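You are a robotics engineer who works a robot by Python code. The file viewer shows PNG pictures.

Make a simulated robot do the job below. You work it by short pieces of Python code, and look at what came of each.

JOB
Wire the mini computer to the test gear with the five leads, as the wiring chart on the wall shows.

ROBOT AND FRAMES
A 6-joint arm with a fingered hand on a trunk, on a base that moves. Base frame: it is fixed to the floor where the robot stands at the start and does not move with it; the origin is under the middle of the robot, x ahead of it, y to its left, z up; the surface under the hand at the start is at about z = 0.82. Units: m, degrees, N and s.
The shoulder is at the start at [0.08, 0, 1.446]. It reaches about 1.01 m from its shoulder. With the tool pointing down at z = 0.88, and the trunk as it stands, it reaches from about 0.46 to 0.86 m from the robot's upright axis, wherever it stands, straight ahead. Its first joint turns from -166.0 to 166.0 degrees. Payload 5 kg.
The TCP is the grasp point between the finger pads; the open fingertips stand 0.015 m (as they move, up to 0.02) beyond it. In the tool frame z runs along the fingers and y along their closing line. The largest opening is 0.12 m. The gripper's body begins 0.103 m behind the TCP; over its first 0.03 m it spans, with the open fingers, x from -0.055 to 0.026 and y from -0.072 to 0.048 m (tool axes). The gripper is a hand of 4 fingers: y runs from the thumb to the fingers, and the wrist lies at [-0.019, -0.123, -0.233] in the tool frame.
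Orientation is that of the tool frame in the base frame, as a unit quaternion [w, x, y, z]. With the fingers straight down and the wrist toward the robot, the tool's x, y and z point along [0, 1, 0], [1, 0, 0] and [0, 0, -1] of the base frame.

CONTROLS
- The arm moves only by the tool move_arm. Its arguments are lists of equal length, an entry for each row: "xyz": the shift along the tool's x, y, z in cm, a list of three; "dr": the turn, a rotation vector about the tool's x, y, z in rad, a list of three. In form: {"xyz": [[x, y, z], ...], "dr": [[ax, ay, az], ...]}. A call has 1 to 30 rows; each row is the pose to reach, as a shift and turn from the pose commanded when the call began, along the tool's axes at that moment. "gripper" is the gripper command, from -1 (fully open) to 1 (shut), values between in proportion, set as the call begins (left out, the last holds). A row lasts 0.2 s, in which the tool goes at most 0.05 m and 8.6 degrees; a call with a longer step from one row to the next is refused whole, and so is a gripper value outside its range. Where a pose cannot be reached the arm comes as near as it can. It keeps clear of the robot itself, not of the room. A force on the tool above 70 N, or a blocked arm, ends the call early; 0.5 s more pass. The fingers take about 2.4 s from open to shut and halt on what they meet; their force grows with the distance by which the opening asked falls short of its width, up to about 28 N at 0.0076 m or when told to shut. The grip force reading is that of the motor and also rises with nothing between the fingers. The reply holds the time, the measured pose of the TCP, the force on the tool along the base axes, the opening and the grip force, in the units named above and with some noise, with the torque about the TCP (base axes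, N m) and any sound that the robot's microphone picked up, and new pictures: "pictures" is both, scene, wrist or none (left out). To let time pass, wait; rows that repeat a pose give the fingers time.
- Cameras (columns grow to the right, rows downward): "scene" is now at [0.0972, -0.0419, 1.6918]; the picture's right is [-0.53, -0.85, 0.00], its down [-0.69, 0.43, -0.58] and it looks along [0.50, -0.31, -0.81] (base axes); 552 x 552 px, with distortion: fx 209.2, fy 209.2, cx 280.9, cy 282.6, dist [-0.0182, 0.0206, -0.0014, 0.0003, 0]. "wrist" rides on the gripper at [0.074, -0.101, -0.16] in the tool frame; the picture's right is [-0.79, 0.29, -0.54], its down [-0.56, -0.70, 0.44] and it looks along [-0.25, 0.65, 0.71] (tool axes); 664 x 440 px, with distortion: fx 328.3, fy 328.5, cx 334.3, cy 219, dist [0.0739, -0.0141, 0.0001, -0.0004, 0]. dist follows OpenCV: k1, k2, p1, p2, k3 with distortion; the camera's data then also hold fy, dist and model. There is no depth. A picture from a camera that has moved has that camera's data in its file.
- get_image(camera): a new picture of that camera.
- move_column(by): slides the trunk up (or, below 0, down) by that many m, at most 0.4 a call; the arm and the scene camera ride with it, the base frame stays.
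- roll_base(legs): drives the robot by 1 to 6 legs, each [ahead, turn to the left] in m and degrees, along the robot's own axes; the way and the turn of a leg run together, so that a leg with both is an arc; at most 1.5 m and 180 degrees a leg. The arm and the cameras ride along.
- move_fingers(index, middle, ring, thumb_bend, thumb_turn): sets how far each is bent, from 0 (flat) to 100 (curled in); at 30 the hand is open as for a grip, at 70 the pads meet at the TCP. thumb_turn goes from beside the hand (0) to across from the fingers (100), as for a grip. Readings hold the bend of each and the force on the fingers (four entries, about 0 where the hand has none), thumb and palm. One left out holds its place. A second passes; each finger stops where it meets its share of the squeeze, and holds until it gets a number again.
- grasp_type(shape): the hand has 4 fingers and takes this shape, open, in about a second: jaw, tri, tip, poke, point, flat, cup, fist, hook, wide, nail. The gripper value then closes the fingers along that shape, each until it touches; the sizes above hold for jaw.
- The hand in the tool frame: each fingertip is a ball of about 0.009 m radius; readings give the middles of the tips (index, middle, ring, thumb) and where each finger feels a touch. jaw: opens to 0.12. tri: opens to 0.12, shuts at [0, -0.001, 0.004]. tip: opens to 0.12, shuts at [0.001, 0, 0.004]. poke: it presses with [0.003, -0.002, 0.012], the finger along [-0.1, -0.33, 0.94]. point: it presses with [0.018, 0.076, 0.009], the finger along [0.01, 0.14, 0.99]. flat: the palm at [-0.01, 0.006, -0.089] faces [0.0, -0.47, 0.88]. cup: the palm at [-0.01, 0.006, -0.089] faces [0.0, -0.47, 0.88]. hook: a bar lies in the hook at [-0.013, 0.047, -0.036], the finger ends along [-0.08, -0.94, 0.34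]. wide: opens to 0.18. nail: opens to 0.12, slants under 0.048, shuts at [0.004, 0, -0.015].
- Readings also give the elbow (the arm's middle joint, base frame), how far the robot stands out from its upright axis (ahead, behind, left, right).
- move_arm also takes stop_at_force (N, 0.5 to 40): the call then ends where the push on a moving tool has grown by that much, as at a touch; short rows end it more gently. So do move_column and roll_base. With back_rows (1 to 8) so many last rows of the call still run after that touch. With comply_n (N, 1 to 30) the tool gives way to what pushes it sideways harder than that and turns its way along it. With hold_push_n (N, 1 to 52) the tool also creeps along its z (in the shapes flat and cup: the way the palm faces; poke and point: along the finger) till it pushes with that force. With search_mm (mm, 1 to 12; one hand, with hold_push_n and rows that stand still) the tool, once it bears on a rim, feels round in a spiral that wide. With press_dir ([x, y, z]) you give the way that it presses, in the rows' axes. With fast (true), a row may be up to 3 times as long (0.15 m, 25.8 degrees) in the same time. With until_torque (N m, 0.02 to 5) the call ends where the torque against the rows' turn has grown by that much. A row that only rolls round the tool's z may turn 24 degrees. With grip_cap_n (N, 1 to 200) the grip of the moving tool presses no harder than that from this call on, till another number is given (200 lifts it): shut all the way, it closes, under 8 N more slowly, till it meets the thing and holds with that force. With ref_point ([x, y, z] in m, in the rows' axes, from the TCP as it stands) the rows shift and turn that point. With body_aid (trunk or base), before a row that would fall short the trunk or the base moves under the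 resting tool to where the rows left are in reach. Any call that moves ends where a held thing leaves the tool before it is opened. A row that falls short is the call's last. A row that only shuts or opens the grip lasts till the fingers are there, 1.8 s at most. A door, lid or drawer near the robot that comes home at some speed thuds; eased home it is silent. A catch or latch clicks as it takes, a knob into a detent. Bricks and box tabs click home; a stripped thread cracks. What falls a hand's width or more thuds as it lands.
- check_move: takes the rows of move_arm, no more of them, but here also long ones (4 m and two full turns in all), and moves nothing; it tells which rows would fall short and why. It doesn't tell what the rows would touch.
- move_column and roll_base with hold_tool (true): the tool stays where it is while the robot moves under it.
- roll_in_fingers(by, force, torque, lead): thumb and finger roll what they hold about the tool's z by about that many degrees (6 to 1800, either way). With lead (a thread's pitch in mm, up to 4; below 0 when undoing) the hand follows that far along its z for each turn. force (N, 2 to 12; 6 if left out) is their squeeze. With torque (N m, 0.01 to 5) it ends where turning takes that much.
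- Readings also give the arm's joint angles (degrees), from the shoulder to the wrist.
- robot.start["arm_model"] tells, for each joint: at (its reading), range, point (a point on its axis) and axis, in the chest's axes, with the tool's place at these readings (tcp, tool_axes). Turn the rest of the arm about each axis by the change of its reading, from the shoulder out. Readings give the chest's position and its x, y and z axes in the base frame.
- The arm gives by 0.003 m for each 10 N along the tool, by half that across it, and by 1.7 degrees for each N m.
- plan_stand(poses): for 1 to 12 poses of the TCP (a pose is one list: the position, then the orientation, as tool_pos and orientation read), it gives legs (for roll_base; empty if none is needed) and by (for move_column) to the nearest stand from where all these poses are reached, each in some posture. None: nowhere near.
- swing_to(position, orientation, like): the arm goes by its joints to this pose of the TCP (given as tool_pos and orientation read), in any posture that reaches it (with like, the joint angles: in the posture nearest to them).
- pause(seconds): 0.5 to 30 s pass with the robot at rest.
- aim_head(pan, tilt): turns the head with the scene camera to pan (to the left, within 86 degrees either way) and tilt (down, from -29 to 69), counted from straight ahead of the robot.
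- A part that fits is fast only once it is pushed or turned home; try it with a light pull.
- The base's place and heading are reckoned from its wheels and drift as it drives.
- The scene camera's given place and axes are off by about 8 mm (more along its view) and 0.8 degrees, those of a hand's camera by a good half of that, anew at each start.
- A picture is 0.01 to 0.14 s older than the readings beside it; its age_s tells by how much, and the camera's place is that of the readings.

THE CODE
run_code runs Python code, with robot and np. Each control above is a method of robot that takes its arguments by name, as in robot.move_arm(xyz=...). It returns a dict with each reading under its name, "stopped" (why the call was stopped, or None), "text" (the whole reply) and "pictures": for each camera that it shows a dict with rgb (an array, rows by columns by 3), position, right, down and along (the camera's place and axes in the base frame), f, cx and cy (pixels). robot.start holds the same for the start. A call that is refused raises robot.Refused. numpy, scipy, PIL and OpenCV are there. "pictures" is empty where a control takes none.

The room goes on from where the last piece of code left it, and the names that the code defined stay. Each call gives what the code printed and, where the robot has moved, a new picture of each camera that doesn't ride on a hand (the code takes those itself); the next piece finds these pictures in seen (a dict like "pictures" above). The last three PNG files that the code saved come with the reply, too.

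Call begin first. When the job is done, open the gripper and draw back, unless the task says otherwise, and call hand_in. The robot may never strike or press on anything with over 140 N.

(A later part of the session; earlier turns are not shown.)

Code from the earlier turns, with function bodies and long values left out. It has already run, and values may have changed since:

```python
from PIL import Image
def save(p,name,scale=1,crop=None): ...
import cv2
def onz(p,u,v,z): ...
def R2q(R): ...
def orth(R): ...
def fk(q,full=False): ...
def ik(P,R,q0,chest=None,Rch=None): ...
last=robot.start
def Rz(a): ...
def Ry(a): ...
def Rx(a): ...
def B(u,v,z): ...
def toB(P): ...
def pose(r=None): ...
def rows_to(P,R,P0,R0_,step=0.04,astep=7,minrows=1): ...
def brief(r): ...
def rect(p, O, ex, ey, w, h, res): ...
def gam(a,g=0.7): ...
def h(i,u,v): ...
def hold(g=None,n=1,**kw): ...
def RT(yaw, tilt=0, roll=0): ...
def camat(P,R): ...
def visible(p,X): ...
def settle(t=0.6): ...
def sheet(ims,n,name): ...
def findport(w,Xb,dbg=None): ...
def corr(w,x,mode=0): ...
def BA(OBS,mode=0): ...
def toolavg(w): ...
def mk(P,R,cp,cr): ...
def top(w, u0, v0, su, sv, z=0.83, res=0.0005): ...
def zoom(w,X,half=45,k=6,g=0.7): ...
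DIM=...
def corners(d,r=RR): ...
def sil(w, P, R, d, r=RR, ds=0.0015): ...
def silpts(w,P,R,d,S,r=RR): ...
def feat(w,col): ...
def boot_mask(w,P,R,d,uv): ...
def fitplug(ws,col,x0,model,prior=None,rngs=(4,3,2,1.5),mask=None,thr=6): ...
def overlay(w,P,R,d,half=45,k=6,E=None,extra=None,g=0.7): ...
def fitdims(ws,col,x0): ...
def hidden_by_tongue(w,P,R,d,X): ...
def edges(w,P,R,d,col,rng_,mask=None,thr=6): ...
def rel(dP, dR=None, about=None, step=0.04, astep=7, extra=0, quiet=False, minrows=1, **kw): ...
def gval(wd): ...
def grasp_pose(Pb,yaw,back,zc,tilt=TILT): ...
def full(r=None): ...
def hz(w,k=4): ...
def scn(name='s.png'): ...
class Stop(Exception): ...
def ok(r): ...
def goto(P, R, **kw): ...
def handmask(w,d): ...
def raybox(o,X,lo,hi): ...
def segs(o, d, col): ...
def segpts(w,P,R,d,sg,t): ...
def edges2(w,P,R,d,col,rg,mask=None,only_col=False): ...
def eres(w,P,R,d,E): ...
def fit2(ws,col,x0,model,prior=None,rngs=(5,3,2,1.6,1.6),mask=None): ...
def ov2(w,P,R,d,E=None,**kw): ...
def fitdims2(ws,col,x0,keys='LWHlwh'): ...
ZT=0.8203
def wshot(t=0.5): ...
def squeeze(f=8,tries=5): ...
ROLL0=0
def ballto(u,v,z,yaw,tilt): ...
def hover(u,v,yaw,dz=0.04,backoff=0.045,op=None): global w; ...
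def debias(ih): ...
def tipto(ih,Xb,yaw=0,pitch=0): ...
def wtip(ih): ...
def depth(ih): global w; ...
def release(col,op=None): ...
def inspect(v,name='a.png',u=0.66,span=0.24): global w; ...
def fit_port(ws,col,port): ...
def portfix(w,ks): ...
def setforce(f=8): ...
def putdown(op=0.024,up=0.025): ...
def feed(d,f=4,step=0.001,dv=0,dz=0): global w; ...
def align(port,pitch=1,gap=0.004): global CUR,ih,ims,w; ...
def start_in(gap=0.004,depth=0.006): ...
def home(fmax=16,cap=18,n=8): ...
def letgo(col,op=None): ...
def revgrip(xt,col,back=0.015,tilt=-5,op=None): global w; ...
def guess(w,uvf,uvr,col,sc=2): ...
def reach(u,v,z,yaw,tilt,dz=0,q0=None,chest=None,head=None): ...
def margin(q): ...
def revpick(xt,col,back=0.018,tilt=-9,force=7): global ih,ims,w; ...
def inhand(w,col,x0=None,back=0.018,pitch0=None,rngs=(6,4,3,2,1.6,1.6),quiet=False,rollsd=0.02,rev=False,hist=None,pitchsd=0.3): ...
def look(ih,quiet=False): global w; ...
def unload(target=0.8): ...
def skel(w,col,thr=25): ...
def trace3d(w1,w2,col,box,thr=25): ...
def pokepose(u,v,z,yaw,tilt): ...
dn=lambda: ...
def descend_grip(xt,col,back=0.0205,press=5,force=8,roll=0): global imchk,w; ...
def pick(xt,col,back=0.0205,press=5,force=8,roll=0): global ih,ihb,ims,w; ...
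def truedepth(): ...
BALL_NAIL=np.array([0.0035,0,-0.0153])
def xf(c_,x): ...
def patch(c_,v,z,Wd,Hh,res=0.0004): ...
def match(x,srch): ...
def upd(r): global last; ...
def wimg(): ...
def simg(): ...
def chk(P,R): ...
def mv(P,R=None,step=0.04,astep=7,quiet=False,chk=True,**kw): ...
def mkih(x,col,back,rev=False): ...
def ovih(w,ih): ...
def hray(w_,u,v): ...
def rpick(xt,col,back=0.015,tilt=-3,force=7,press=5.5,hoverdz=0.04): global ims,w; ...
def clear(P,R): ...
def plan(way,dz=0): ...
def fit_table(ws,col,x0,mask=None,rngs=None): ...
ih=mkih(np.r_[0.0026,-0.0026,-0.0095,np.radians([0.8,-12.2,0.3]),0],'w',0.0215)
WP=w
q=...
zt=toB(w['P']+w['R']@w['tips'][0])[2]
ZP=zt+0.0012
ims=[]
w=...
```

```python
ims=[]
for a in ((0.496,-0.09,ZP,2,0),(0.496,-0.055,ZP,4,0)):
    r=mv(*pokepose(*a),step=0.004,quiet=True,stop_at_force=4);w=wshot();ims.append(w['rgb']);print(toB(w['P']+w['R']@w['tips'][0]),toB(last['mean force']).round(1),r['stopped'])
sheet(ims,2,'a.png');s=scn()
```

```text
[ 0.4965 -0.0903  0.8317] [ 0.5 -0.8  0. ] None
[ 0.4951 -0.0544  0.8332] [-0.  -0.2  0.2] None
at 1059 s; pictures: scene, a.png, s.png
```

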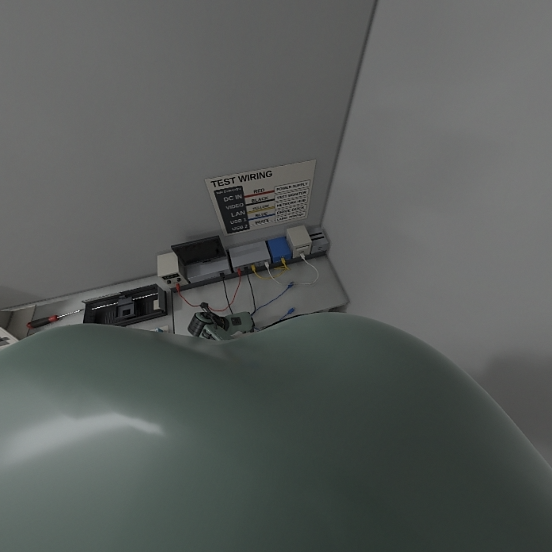

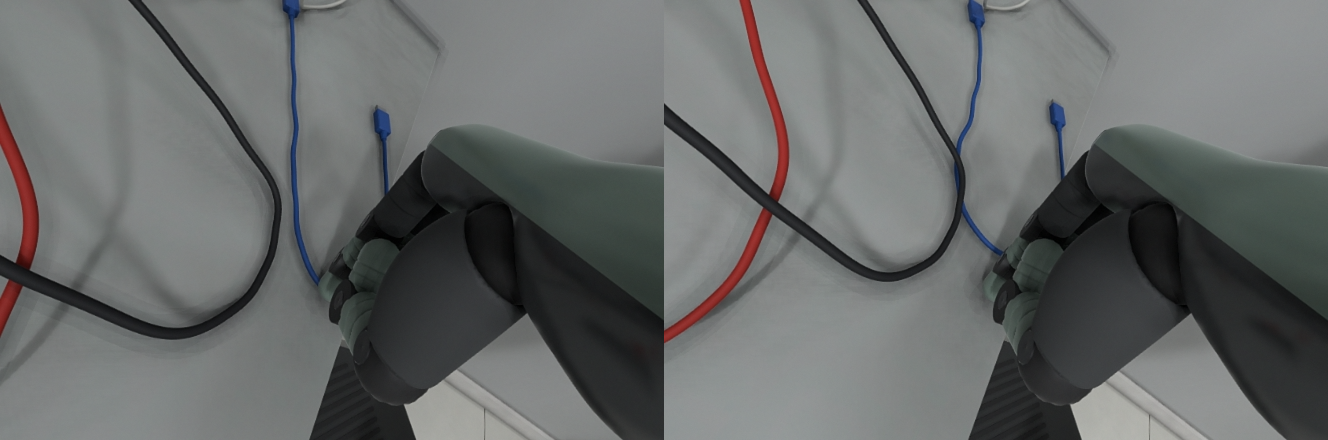

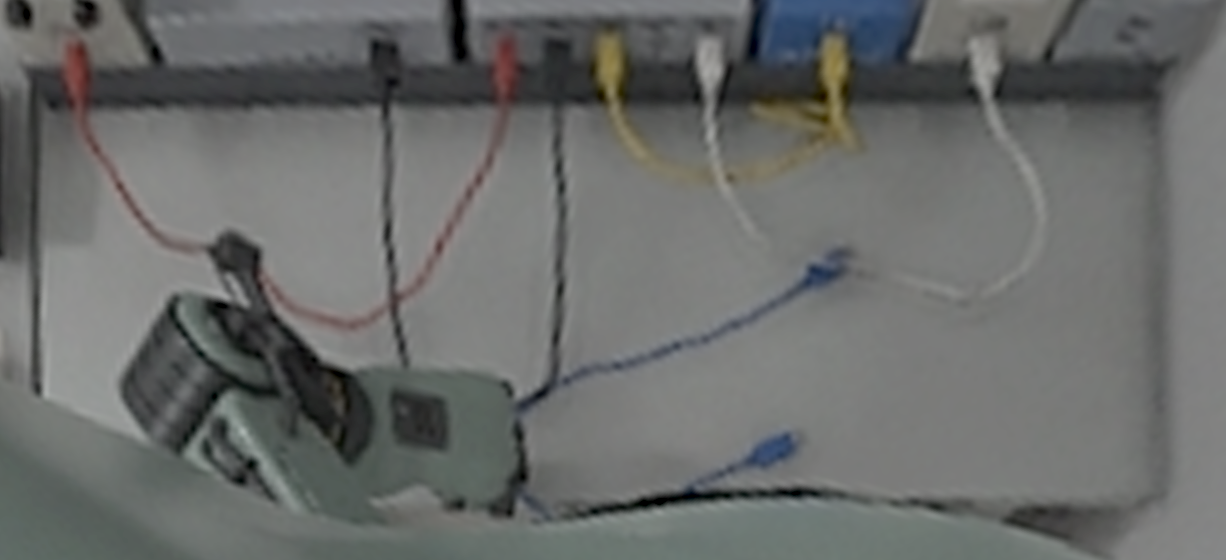

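```python
ok(rel([0,0,0.06],step=0.01,quiet=True))
ok(mv(*pokepose(0.53,-0.20,0.95,-10,10),quiet=True));w=wshot();W1=w;save(w,'a.png',2)
ok(mv(*pokepose(0.57,-0.30,0.96,60,10),quiet=True));w=wshot();W2=w;save(w,'b.png',2);print(last['joint angles']);s=scn()
```

```text
Traceback (most recent call last):
  File "code143", line 3, in <module>
    ok(mv(*pokepose(0.57,-0.30,0.96,60,10),quiet=True));w=wshot();W2=w;save(w,'b.png',2);print(last['joint angles']);s=scn()
       ~~^^^^^^^^^^^^^^^^^^^^^^^^^^^^^^^^^^^^^^^^^^^^^
  File "code117", line 9, in mv
    if e>2 or q[1]<lim: raise Exception(f'path fails at {toB(P0+R0_@np.array(a)/100)} q={q.round(0)} e={e}')
                        ^^^^^^^^^^^^^^^^^^^^^^^^^^^^^^^^^^^^^^^^^^^^^^^^^^^^^^^^^^^^^^^^^^^^^^^^^^^^^^^^^^^^
Exception: path fails at [ 0.5467 -0.2514  0.9576] q=[-44. -12.   0. 116. -29. -78.  65.] e=2.074494980710597e-12
at 1063 s; pictures: scene, a.png
```

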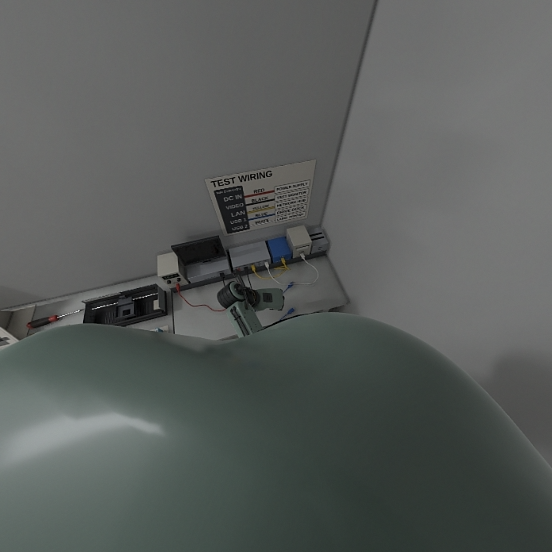

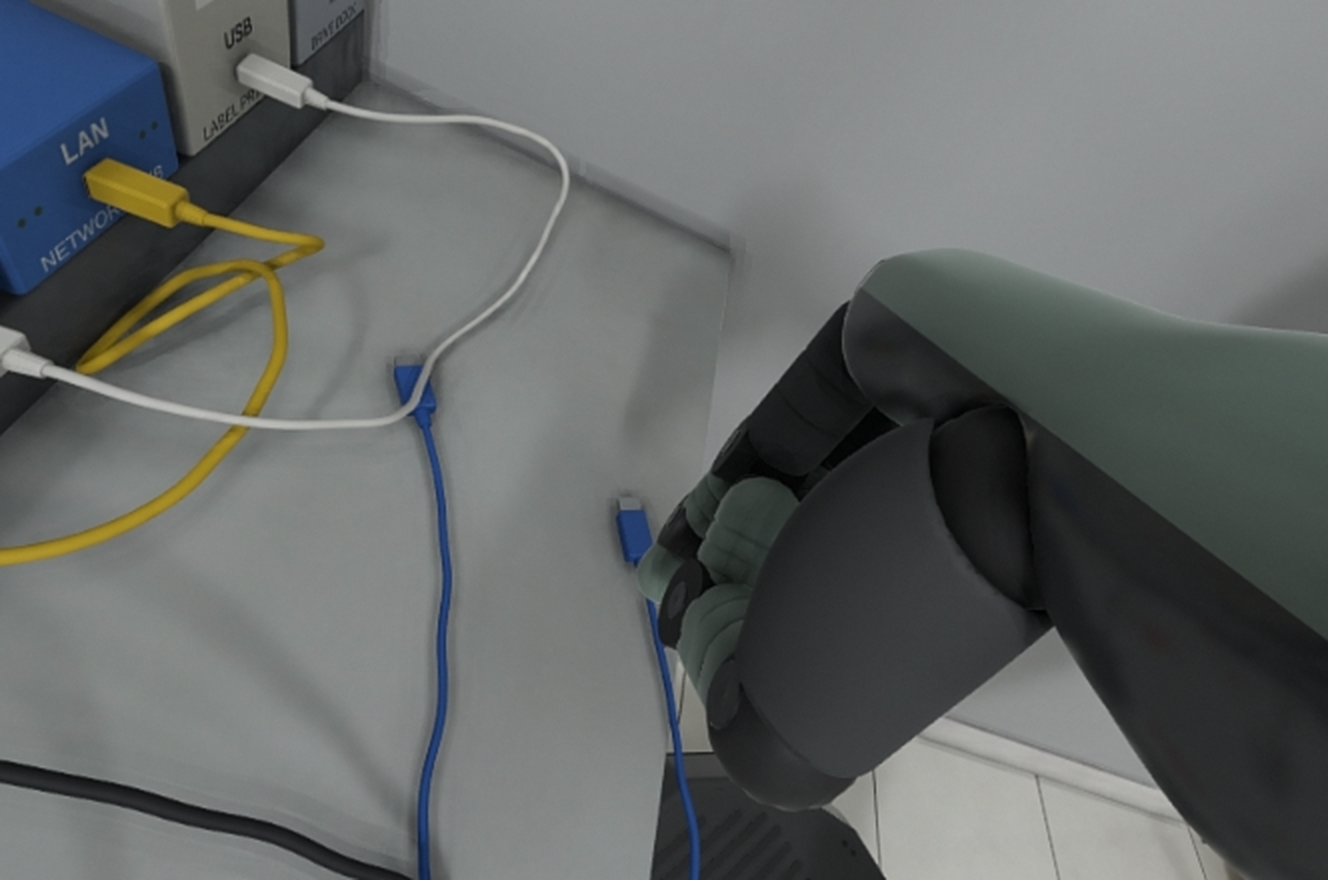

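```python
ok(mv(*pokepose(0.55,-0.25,0.95,-25,10),quiet=True))
r=upd(robot.grasp_type(shape='nail'));ok(hold(gval(0.028),8));BALL=BALL_NAIL;TILT=11
xN=guess(W1,(630,512),(638,560),'b');print(xN)
plan([(0.505,-0.29,0.83,xN[2],11),(0.49,-0.27,0.86,xN[2],11),(0.53,-0.42,0.85,-55,11)])
ok(mv(*ballto(0.54,-0.29,0.885,-30,11),quiet=True));w=wshot();W2=w;save(w,'a.png',2)
xN,im=fit_table([w],'b',xN,mask=handmask(w,None))
Image.fromarray(im).save('b.png')
```

```text
[  0.5127  -0.297  -70.2303]
(0.505, -0.29, 0.83, np.float64(-70.23034727020188), 11) [ -42.   13.    0.   63.  -24. -106.  159.] 0.0 (126, 'box2/2')
(0.49, -0.27, 0.86, np.float64(-70.23034727020188), 11) [ -44.    9.    0.   74.  -23. -113.  158.] 0.0 (153, 'box2/1')
(0.53, -0.42, 0.85, -55, 11) [-28.  15.   0.  64. -35. -95. 133.] 0.0 (94, 'box0/1')
table fit b [ 0.5132 -0.2993] -67.1 pitch -0.6 (70, 0.64)
at 1070 s; pictures: scene, a.png, b.png
```

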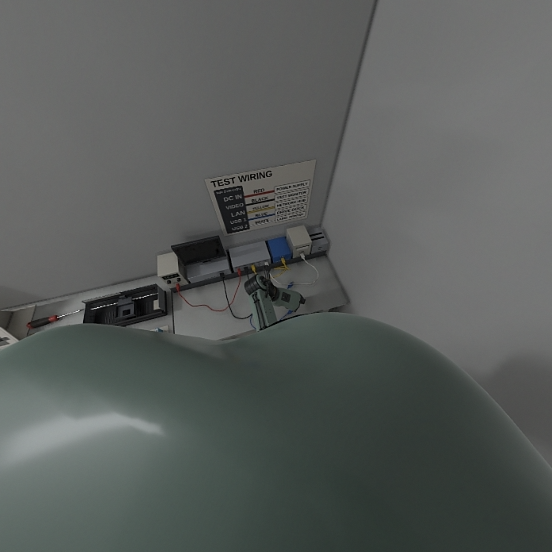

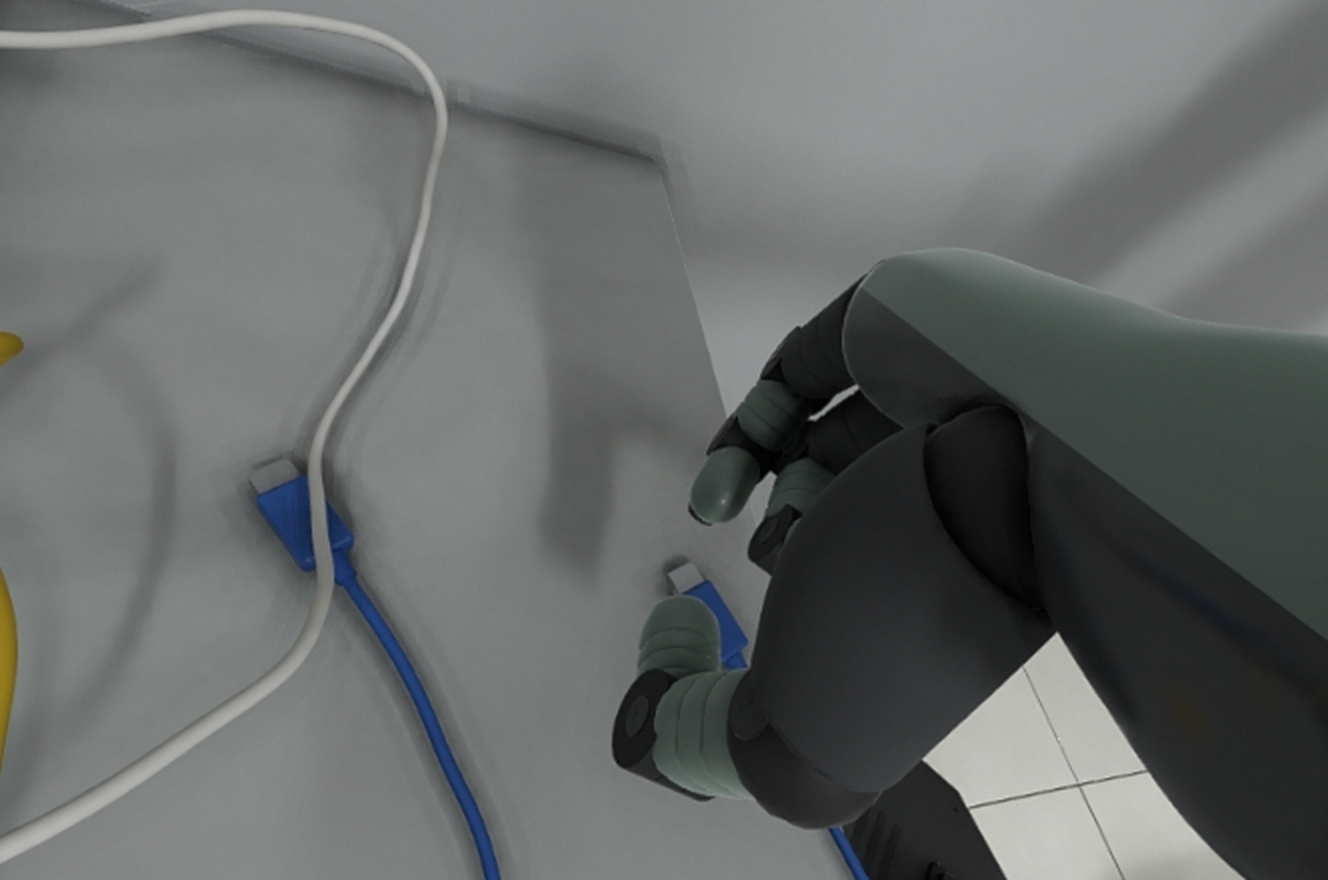

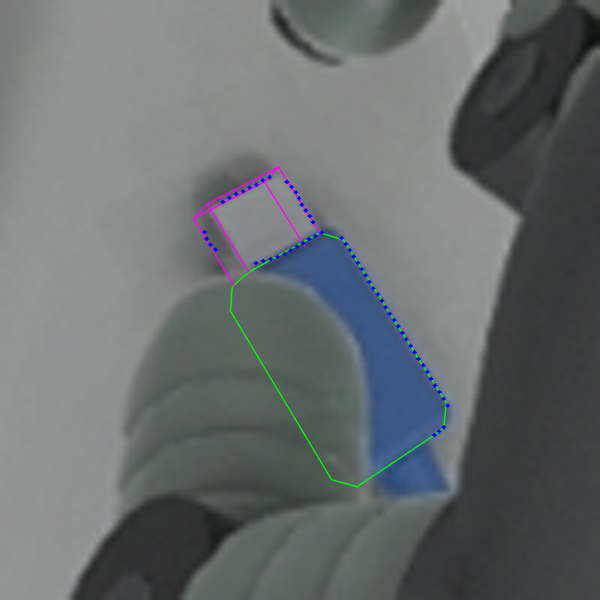

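```python
hover(xN[0],xN[1],xN[2],dz=0.032,backoff=0.03,op=DIM['b']['W']+0.012);print(last['joint angles'])
xN,im=fit_table(w,'b',xN,mask=handmask(w,None));WN=w
ims=[]
try:
    pick(xN,'b',back=0.019,press=5.5,force=7)
finally:
    sheet([cv2.resize(i,(600,600)) for i in [im]+ims],2,'a.png')
```

```text
[-44.7, 10.3, 0.0, 70.3, -24.6, -110.7, 156.9]
table fit b [ 0.5131 -0.2997] -66.9 pitch -0.5 (154, 0.83)
table fit b [ 0.5125 -0.2999] -66.3 pitch 0.2 (123, 1.1)
{'mean force': [0.6, 0.9, 5.22], 'wrist_torque': [-0.01, -0.06, -0.02], 'gripper_width': 0.028, 'finger_force': 0.0, 'bend': [71.0, 93.0, 95.0, 48.0, 100.0], 'finger forces': [0.9, 0.0, 0.0, 0.0, 4.6, 0.0], 'touch': [[-0.0014, 0.0181, -0.0072], None, None, [-0.0031, -0.0187, -0.007]]} tips [0.0038, 0.0227, -0.0148] [0.0036, -0.0234, -0.0171]
ball at [ 0.506  -0.282   0.8291]
{'mean force': [-0.32, -0.11, 3.8], 'wrist_torque': [0.01, 0.01, 0.01], 'gripper_width': 0.0112, 'finger_force': 7.5, 'bend': [74.0, 100.0, 100.0, 48.0, 100.0], 'finger forces': [7.7, 0.0, 0.0, 0.0, 7.7, 0.0], 'touch': [[0.0036, 0.0065, -0.0111], None, None, [0.0024, -0.0102, -0.0141]]} tips [0.0052, 0.0134, -0.0147] [0.0033, -0.018, -0.0178]
in hand [ 2.6 -2.2 -9.8] ypr [  2.9 -11.    0.6] e 3.4 sc -0.007 sd [0.5 0.8 1.1] (88, 0.91) | world mid [ 0.5078 -0.2817  0.8233] tip [ 0.5204 -0.3076  0.8234] ypr [-64.2   0.2   0.4]
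   on bench: debiased tip z 0.8234 should be 0.8245
cap 15.9 force 7.0
in hand [ 2.6 -2.4 -9.7] ypr [  2.3 -10.9   0.5] e 5.2 sc -0.004 sd [0.4 0.7 1.1] (88, 0.67) | world mid [ 0.5081 -0.282   0.8324] tip [ 0.5204 -0.3081  0.8325] ypr [-64.8   0.3   0.3]
{'mean force': [-0.35, -0.43, -0.66], 'wrist_torque': [0.0, 0.0, -0.01], 'gripper_width': 0.0098, 'finger_force': 8.1, 'bend': [74.0, 100.0, 100.0, 48.0, 100.0], 'finger forces': [6.7, 0.0, 0.0, 0.0, 6.7, 0.0], 'touch': [[0.0032, 0.0061, -0.012], None, None, [0.0033, -0.0094, -0.0149]]} tips [0.0057, 0.0131, -0.0143] [0.0028, -0.0183, -0.0173]
at 1085 s; pictures: scene, a.png
```

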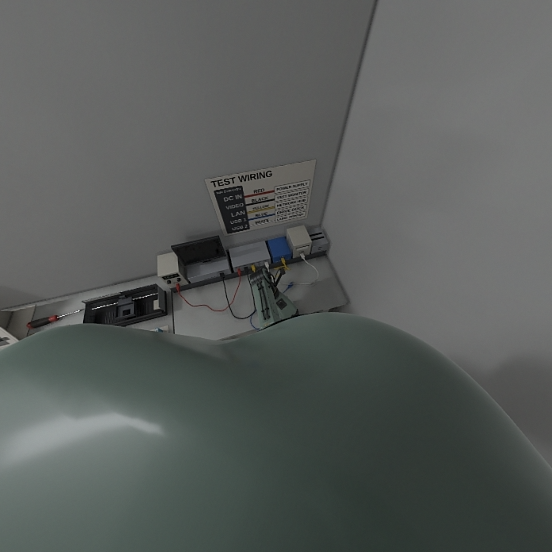

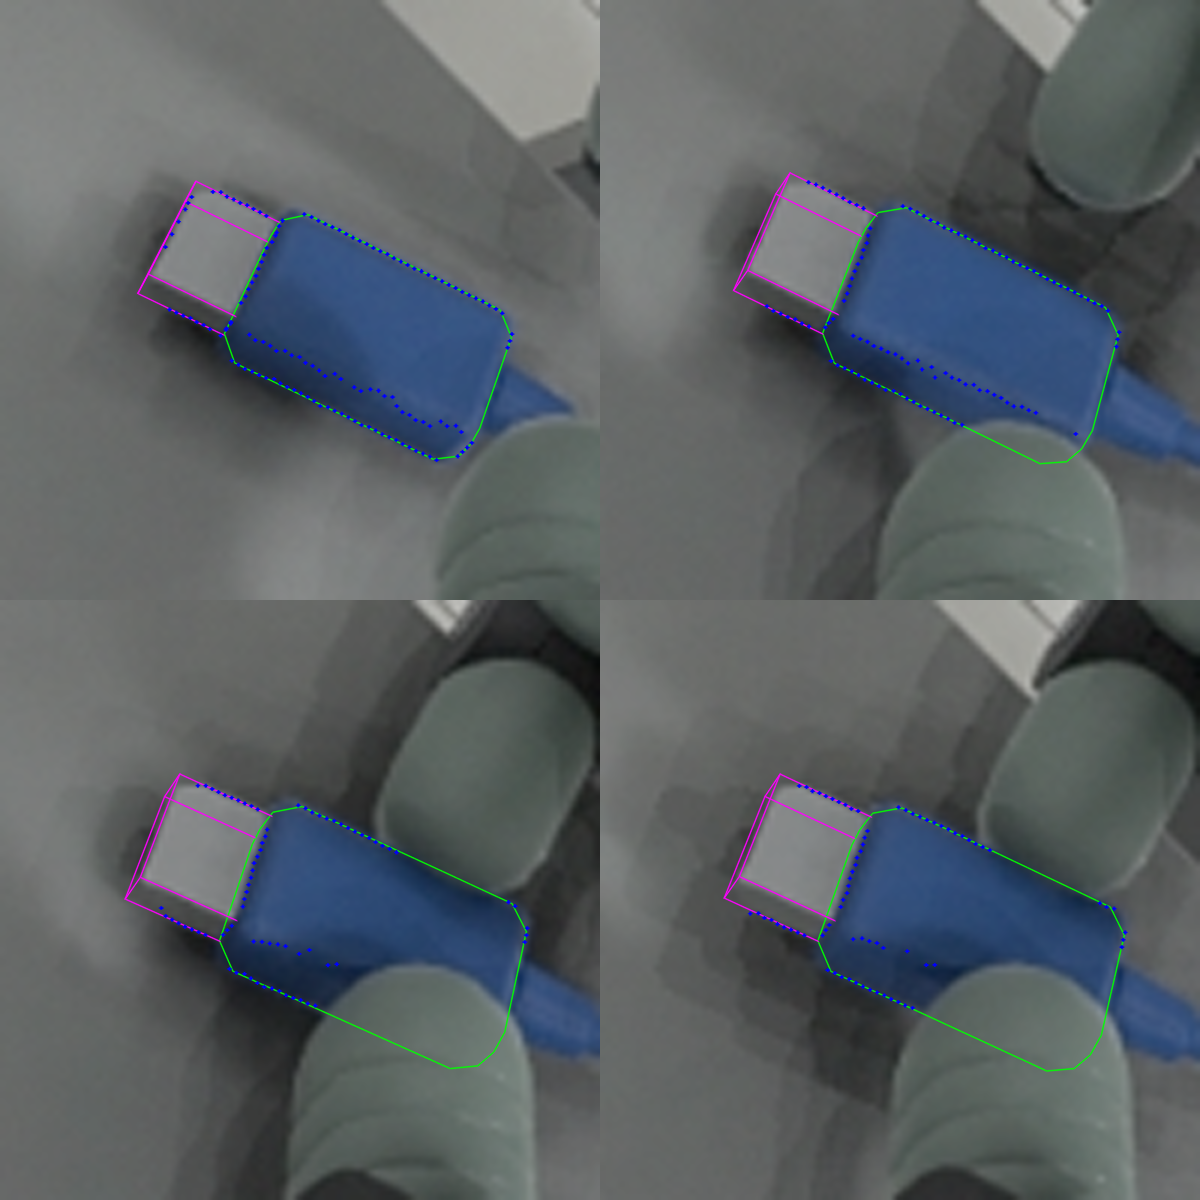

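```python
way=[(0.515,-0.32,0.85,-67,11),(0.53,-0.38,0.85,-66,11),(0.54,-0.43,0.845,-64,11)]
plan(way)
for a in way: ok(mv(*ballto(*a),step=0.01,astep=3,quiet=True))
w=wshot();ih=inhand(w,'b',ih['x'],back=ih['back']);full();s=scn();save(w,'a.png',2)
```

```text
(0.515, -0.32, 0.85, -67, 11) [ -38.   13.    0.   66.  -27. -107.  152.] 0.0 (118, 'box0/1')
(0.53, -0.38, 0.85, -66, 11) [ -32.   17.    0.   60.  -30. -102.  146.] 0.0 (92, 'box0/1')
(0.54, -0.43, 0.845, -64, 11) [-27.  21.   0.  53. -33. -95. 141.] 0.0 (81, 'box0/1')
in hand [ 1.1 -1.2 -7.8] ypr [  5.9 -11.3   0.4] e 8.4 sc -0.014 sd [0.4 0.7 1.1] (85, 0.58) | world mid [ 0.542  -0.4296  0.8376] tip [ 0.5571 -0.4541  0.8375] ypr [-58.3  -0.2   0.4]
{'mean force': [-0.09, -0.22, -0.01], 'wrist_torque': [0.06, -0.02, 0.0], 'gripper_width': 0.0094, 'finger_force': 7.2, 'bend': [74.0, 100.0, 100.0, 48.0, 100.0], 'finger forces': [6.4, 0.0, 0.0, 0.0, 6.5, 0.0], 'touch': [[0.0026, 0.0061, -0.0131], None, None, [0.0018, -0.01, -0.0152]]} tips [0.0057, 0.0131, -0.0143] [0.0014, -0.0159, -0.0172]
at 1091 s; pictures: scene, s.png, a.png
```

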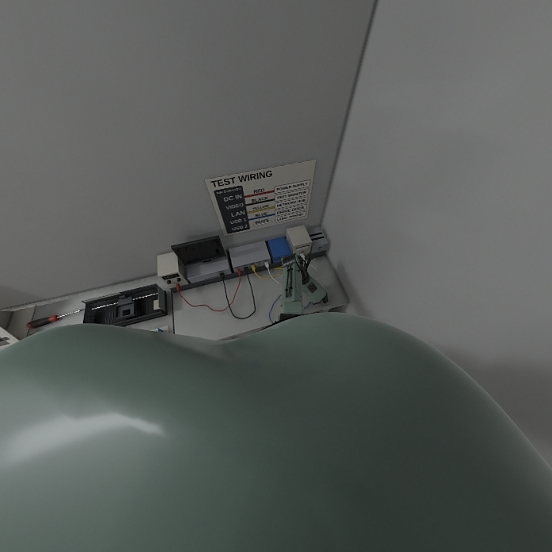

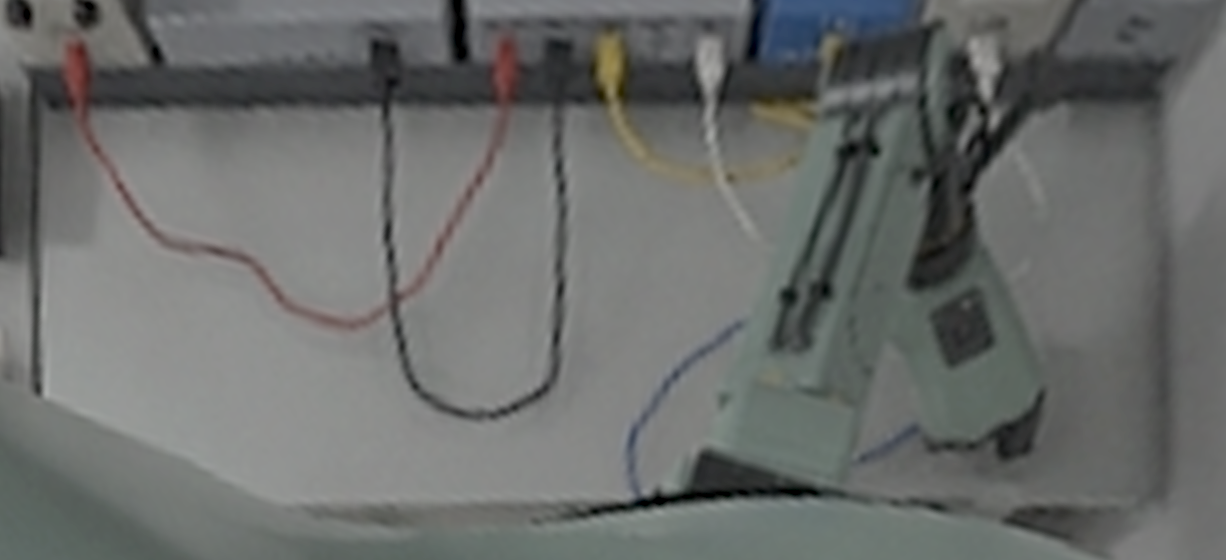

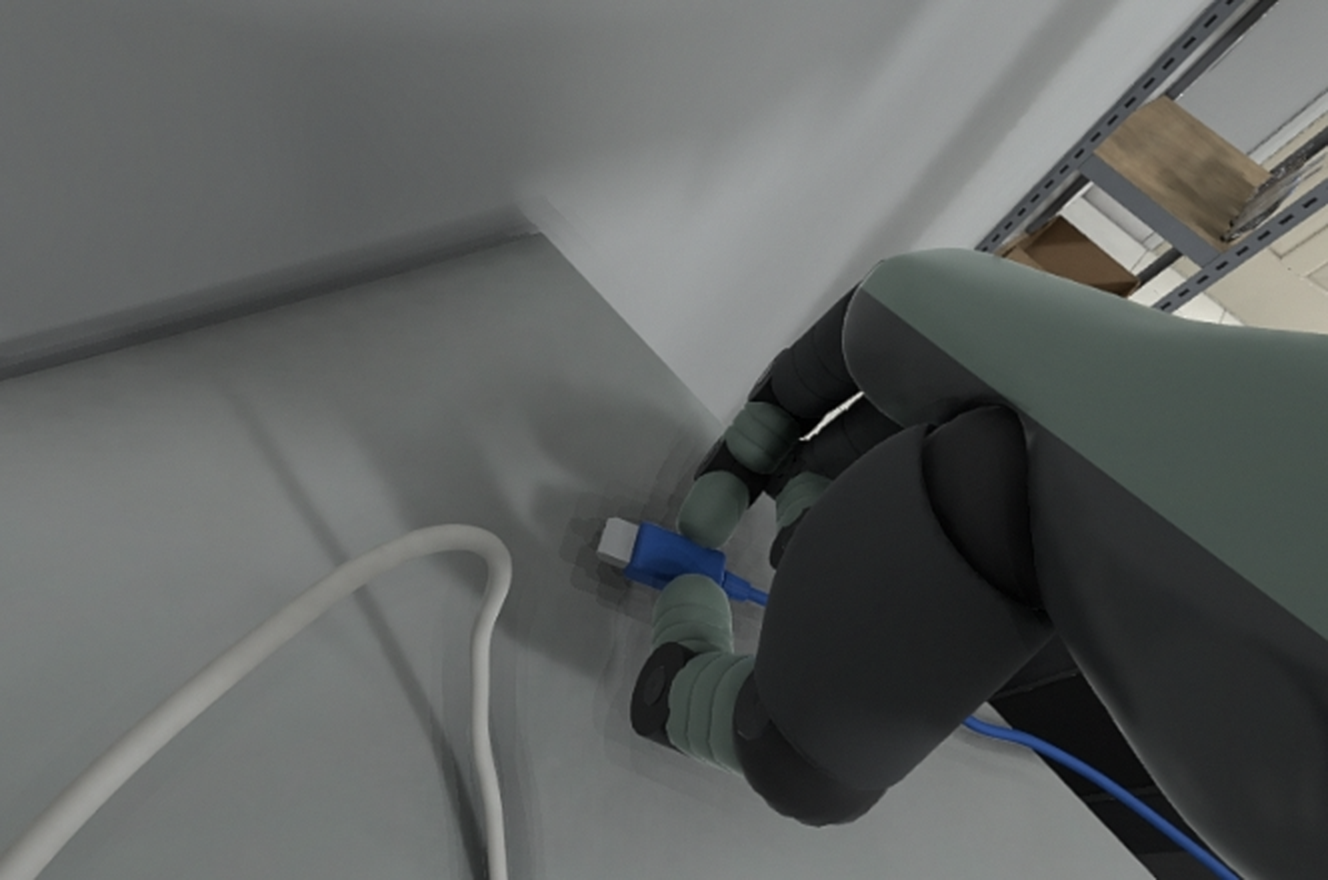

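```python
ok(mv(*ballto(0.542,-0.452,0.838,-62,11),step=0.008,quiet=True))
r=rel([0,0,-0.014],step=0.002,stop_at_force=2,quiet=True)
hold(gval(0.022),4);hold(gval(0.030),3);w=wshot();ims=[hz(w)]
ok(rel([0,0,0.04],step=0.008,quiet=True));w=wshot();ims.append(hz(w))
xN,im=fit_table(w,'b',[0.551,-0.469,-58],mask=handmask(w,None))
ok(mv(*ballto(0.58,-0.36,0.95,-10,10),quiet=True))
ok(mv(*ballto(0.60,-0.33,0.97,45,0),quiet=True));w=wshot();W1=w;save(w,'a.png',2)
ok(mv(*ballto(0.68,-0.08,1.0,20,10),quiet=True));s=scn()
```

```text
table fit b [ 0.551  -0.4662] -58.4 pitch -0.0 (92, 0.58)
at 1107 s; pictures: scene, a.png, s.png
```

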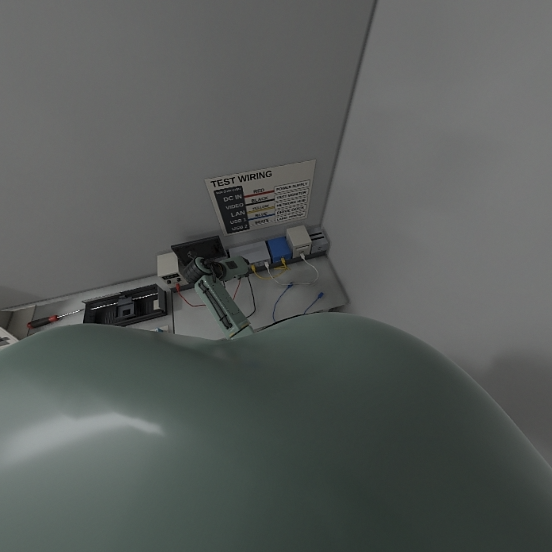

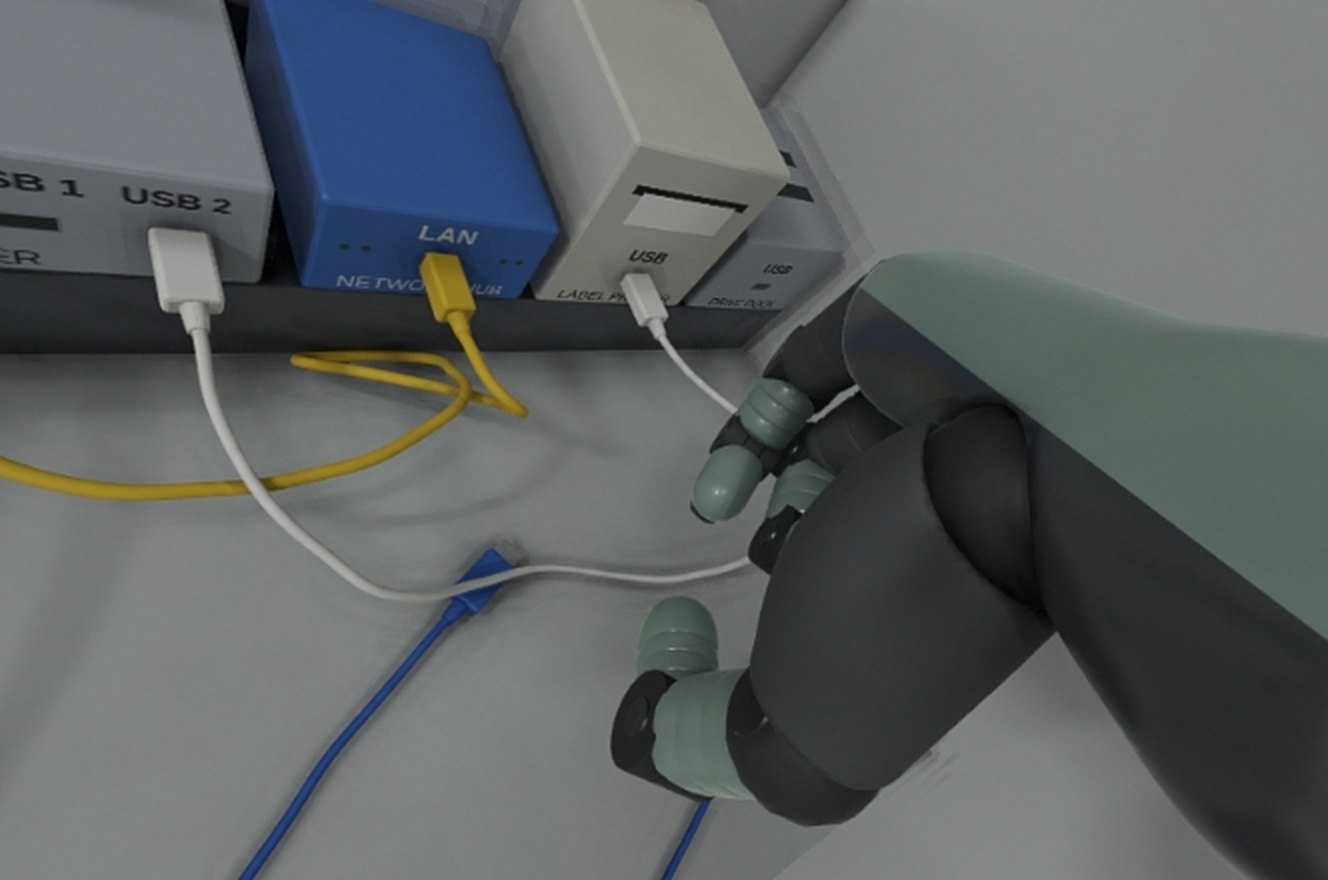

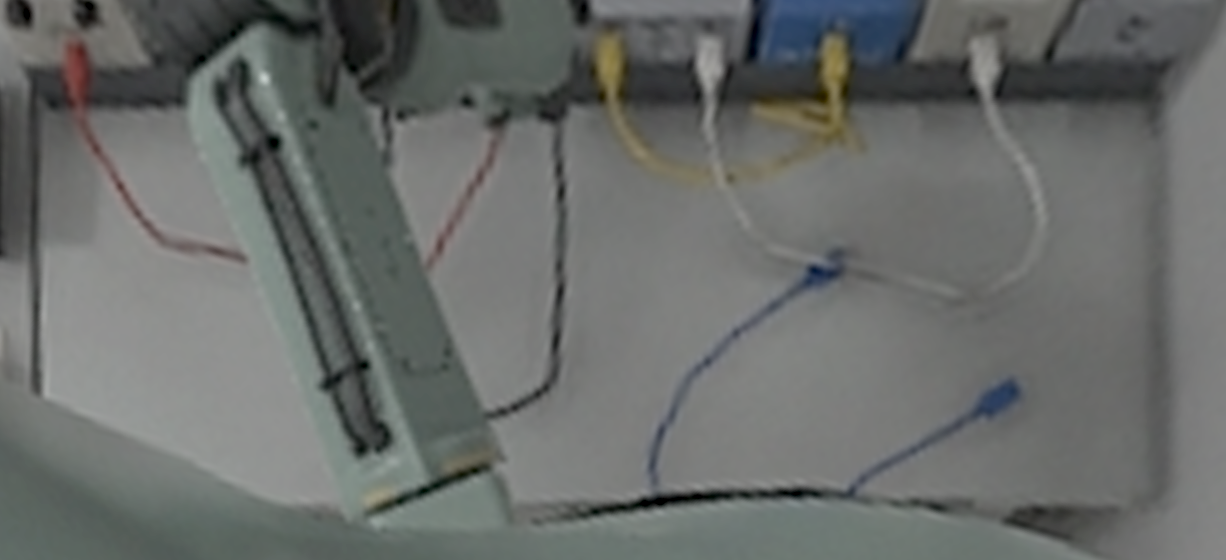

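```python
pts=[toB(onz(W1,u/2,v/2,ZT+0.002)) for u,v in ((440,625),(385,690),(330,755),(280,830))];print(np.round(pts,3))
r=upd(robot.grasp_type(shape='poke'));hold(None,2)
S=np.array(pts[1][:2])+[0.0165,0.011];print(S)
ok(mv(*pokepose(0.62,-0.2,0.96,0,8),quiet=True))
ok(mv(*pokepose(S[0],S[1],0.885,-8,8),quiet=True,stop_at_force=3))
ok(mv(*pokepose(S[0],S[1],0.84,-8,8),step=0.008,quiet=True,stop_at_force=3))
r=rel([0,0,-0.015],step=0.001,stop_at_force=1.5,quiet=True);w=wshot();zt=toB(w['P']+w['R']@w['tips'][0])[2];print(zt,last['mean force'])
ZP=zt+0.0006;ims=[w['rgb']]
for a in ((S[0]-0.03,S[1],ZP,-8,8),(S[0]-0.06,S[1],ZP,-8,8)):
    r=mv(*pokepose(*a),step=0.004,quiet=True,stop_at_force=4);w=wshot();ims.append(w['rgb']);print(toB(w['P']+w['R']@w['tips'][0]),toB(last['mean force']).round(1),r['stopped'])
sheet(ims,2,'a.png');s=scn()
```

```text
[[ 0.627 -0.307  0.822]
 [ 0.609 -0.281  0.822]
 [ 0.593 -0.26   0.822]
 [ 0.577 -0.242  0.822]]
[ 0.6253 -0.2704]
0.8301192467307366 [-0.16, -0.14, 0.43]
[ 0.5951 -0.2714  0.8303] [ 0.5  0.3 -0.3] None
[ 0.5662 -0.27    0.8313] [ 0.7 -0.3  2.3] None
at 1125 s; pictures: scene, a.png, s.png
```

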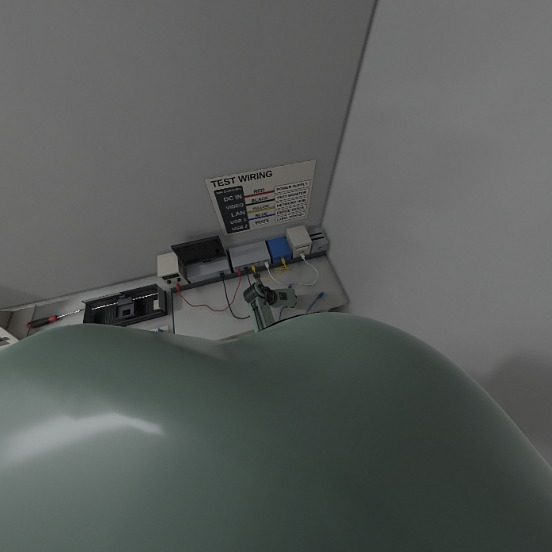

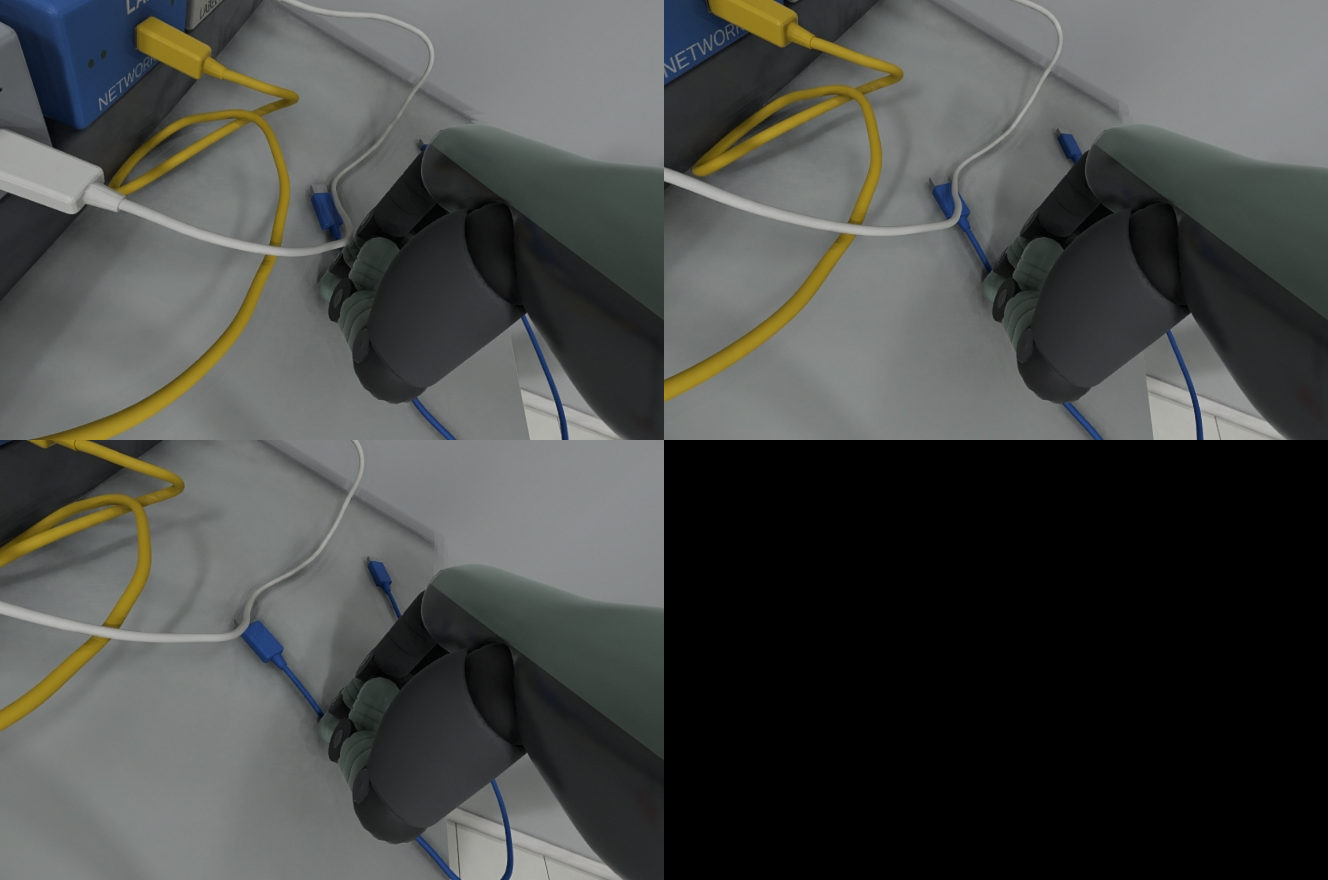

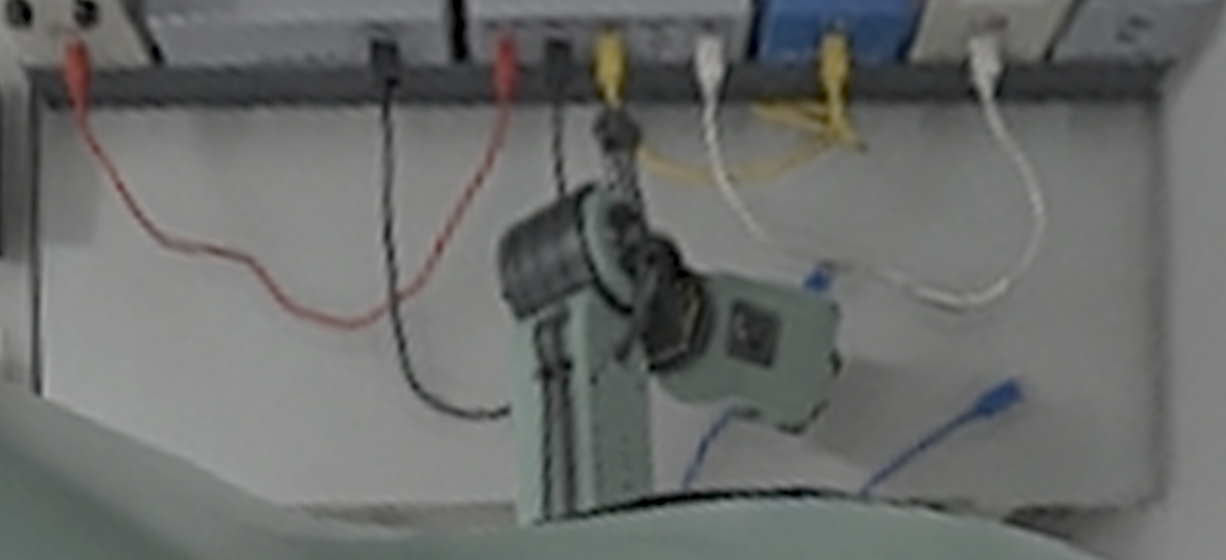

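```python
ims=[]
for a in ((0.549,-0.258,ZP,-8,8),(0.533,-0.244,ZP,-8,8)):
    r=mv(*pokepose(*a),step=0.003,quiet=True,stop_at_force=5);w=wshot();ims.append(w['rgb']);print(toB(w['P']+w['R']@w['tips'][0]),toB(last['mean force']).round(1),r['stopped'])
sheet(ims,2,'a.png');s=scn()
```

```text
[ 0.5487 -0.2583  0.8329] [ 0.2 -0.1  0.3] None
[ 0.5327 -0.2445  0.8312] [ 0.  -0.2 -0.1] None
at 1130 s; pictures: scene, a.png, s.png
```

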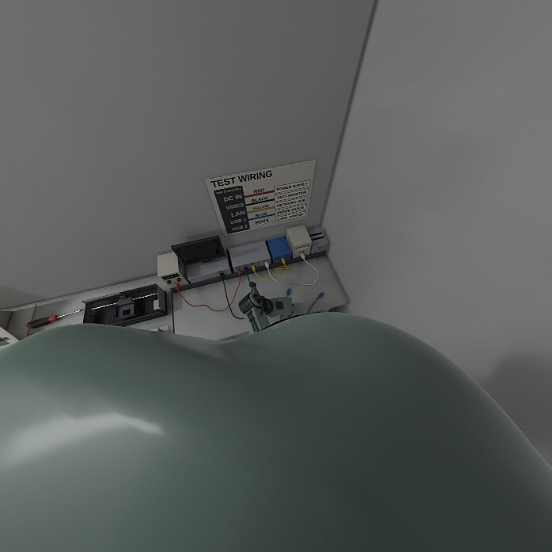

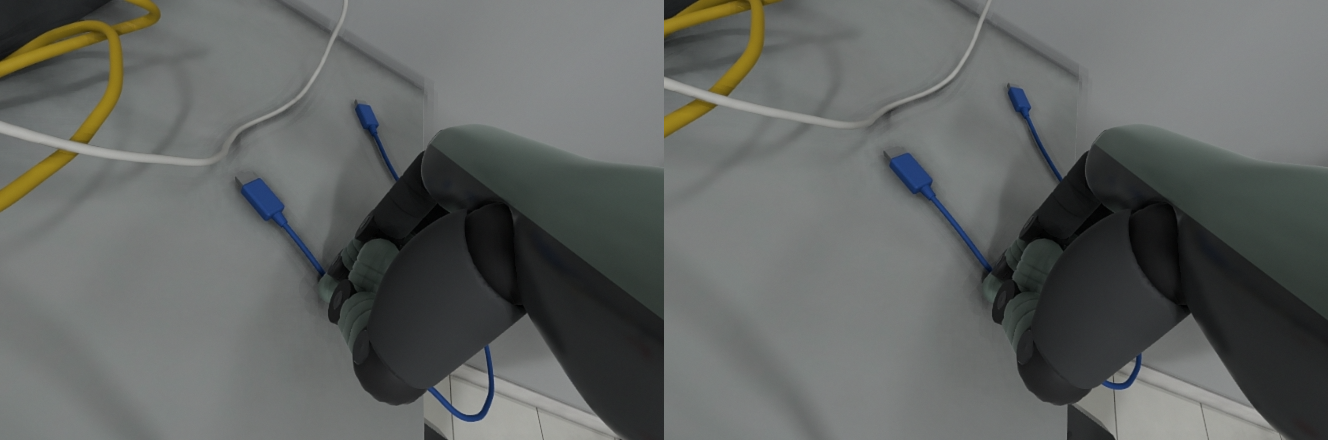

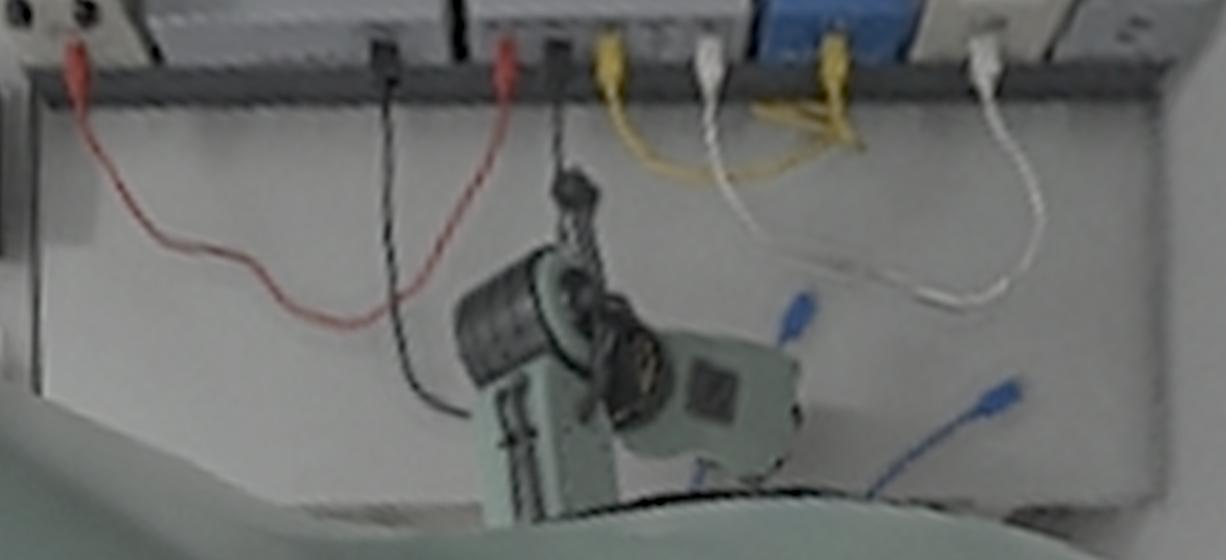

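```python
xF=guess(w,(2*(897-664),2*157),(2*(922-664),2*187),'b');xF,im=fit_table(w,'b',xF)
ok(rel([0,0,0.012],step=0.002,quiet=True));w=wshot();xF,im=fit_table(w,'b',xF)
ok(rel([0,0,0.07],step=0.015,quiet=True))
r=upd(robot.grasp_type(shape='nail'));ok(hold(gval(0.028),8));BALL=BALL_NAIL;TILT=11
ROLL=-3.0
def ballto(u,v,z,yaw,tilt,roll=0):
    R=RT(yaw,tilt,roll);return B(u,v,z)-R@BALL,R
def grasp_pose(Pb,yaw,back,zc,tilt=11):
    R=RT(yaw,tilt,ROLL);C=B(Pb[0]-back*np.cos(np.radians(yaw)),Pb[1]-back*np.sin(np.radians(yaw)),zc)
    return C-R@BALL,R
print('ROLL0',ROLL0);ROLL00=ROLL0
ok(mv(*grasp_pose(xF[:2],xF[2],0.04,ZT+0.035),quiet=True,stop_at_force=3));w=wshot()
xF,im=fit_table(w,'b',xF,mask=handmask(w,None));print(last['joint angles'])
save(w,'a.png',2);Image.fromarray(im).save('b.png')
```

```text
table fit b [ 0.619  -0.3137] -32.6 pitch 0.1 (143, 0.64)
table fit b [ 0.6189 -0.3128] -32.5 pitch -0.1 (137, 0.63)
ROLL0 0
table fit b [ 0.6188 -0.3126] -32.4 pitch 0.6 (163, 1.0)
[-47.1, 12.5, 0.0, 67.0, -38.4, -94.8, 129.1]
at 1144 s; pictures: scene, a.png, b.png
```

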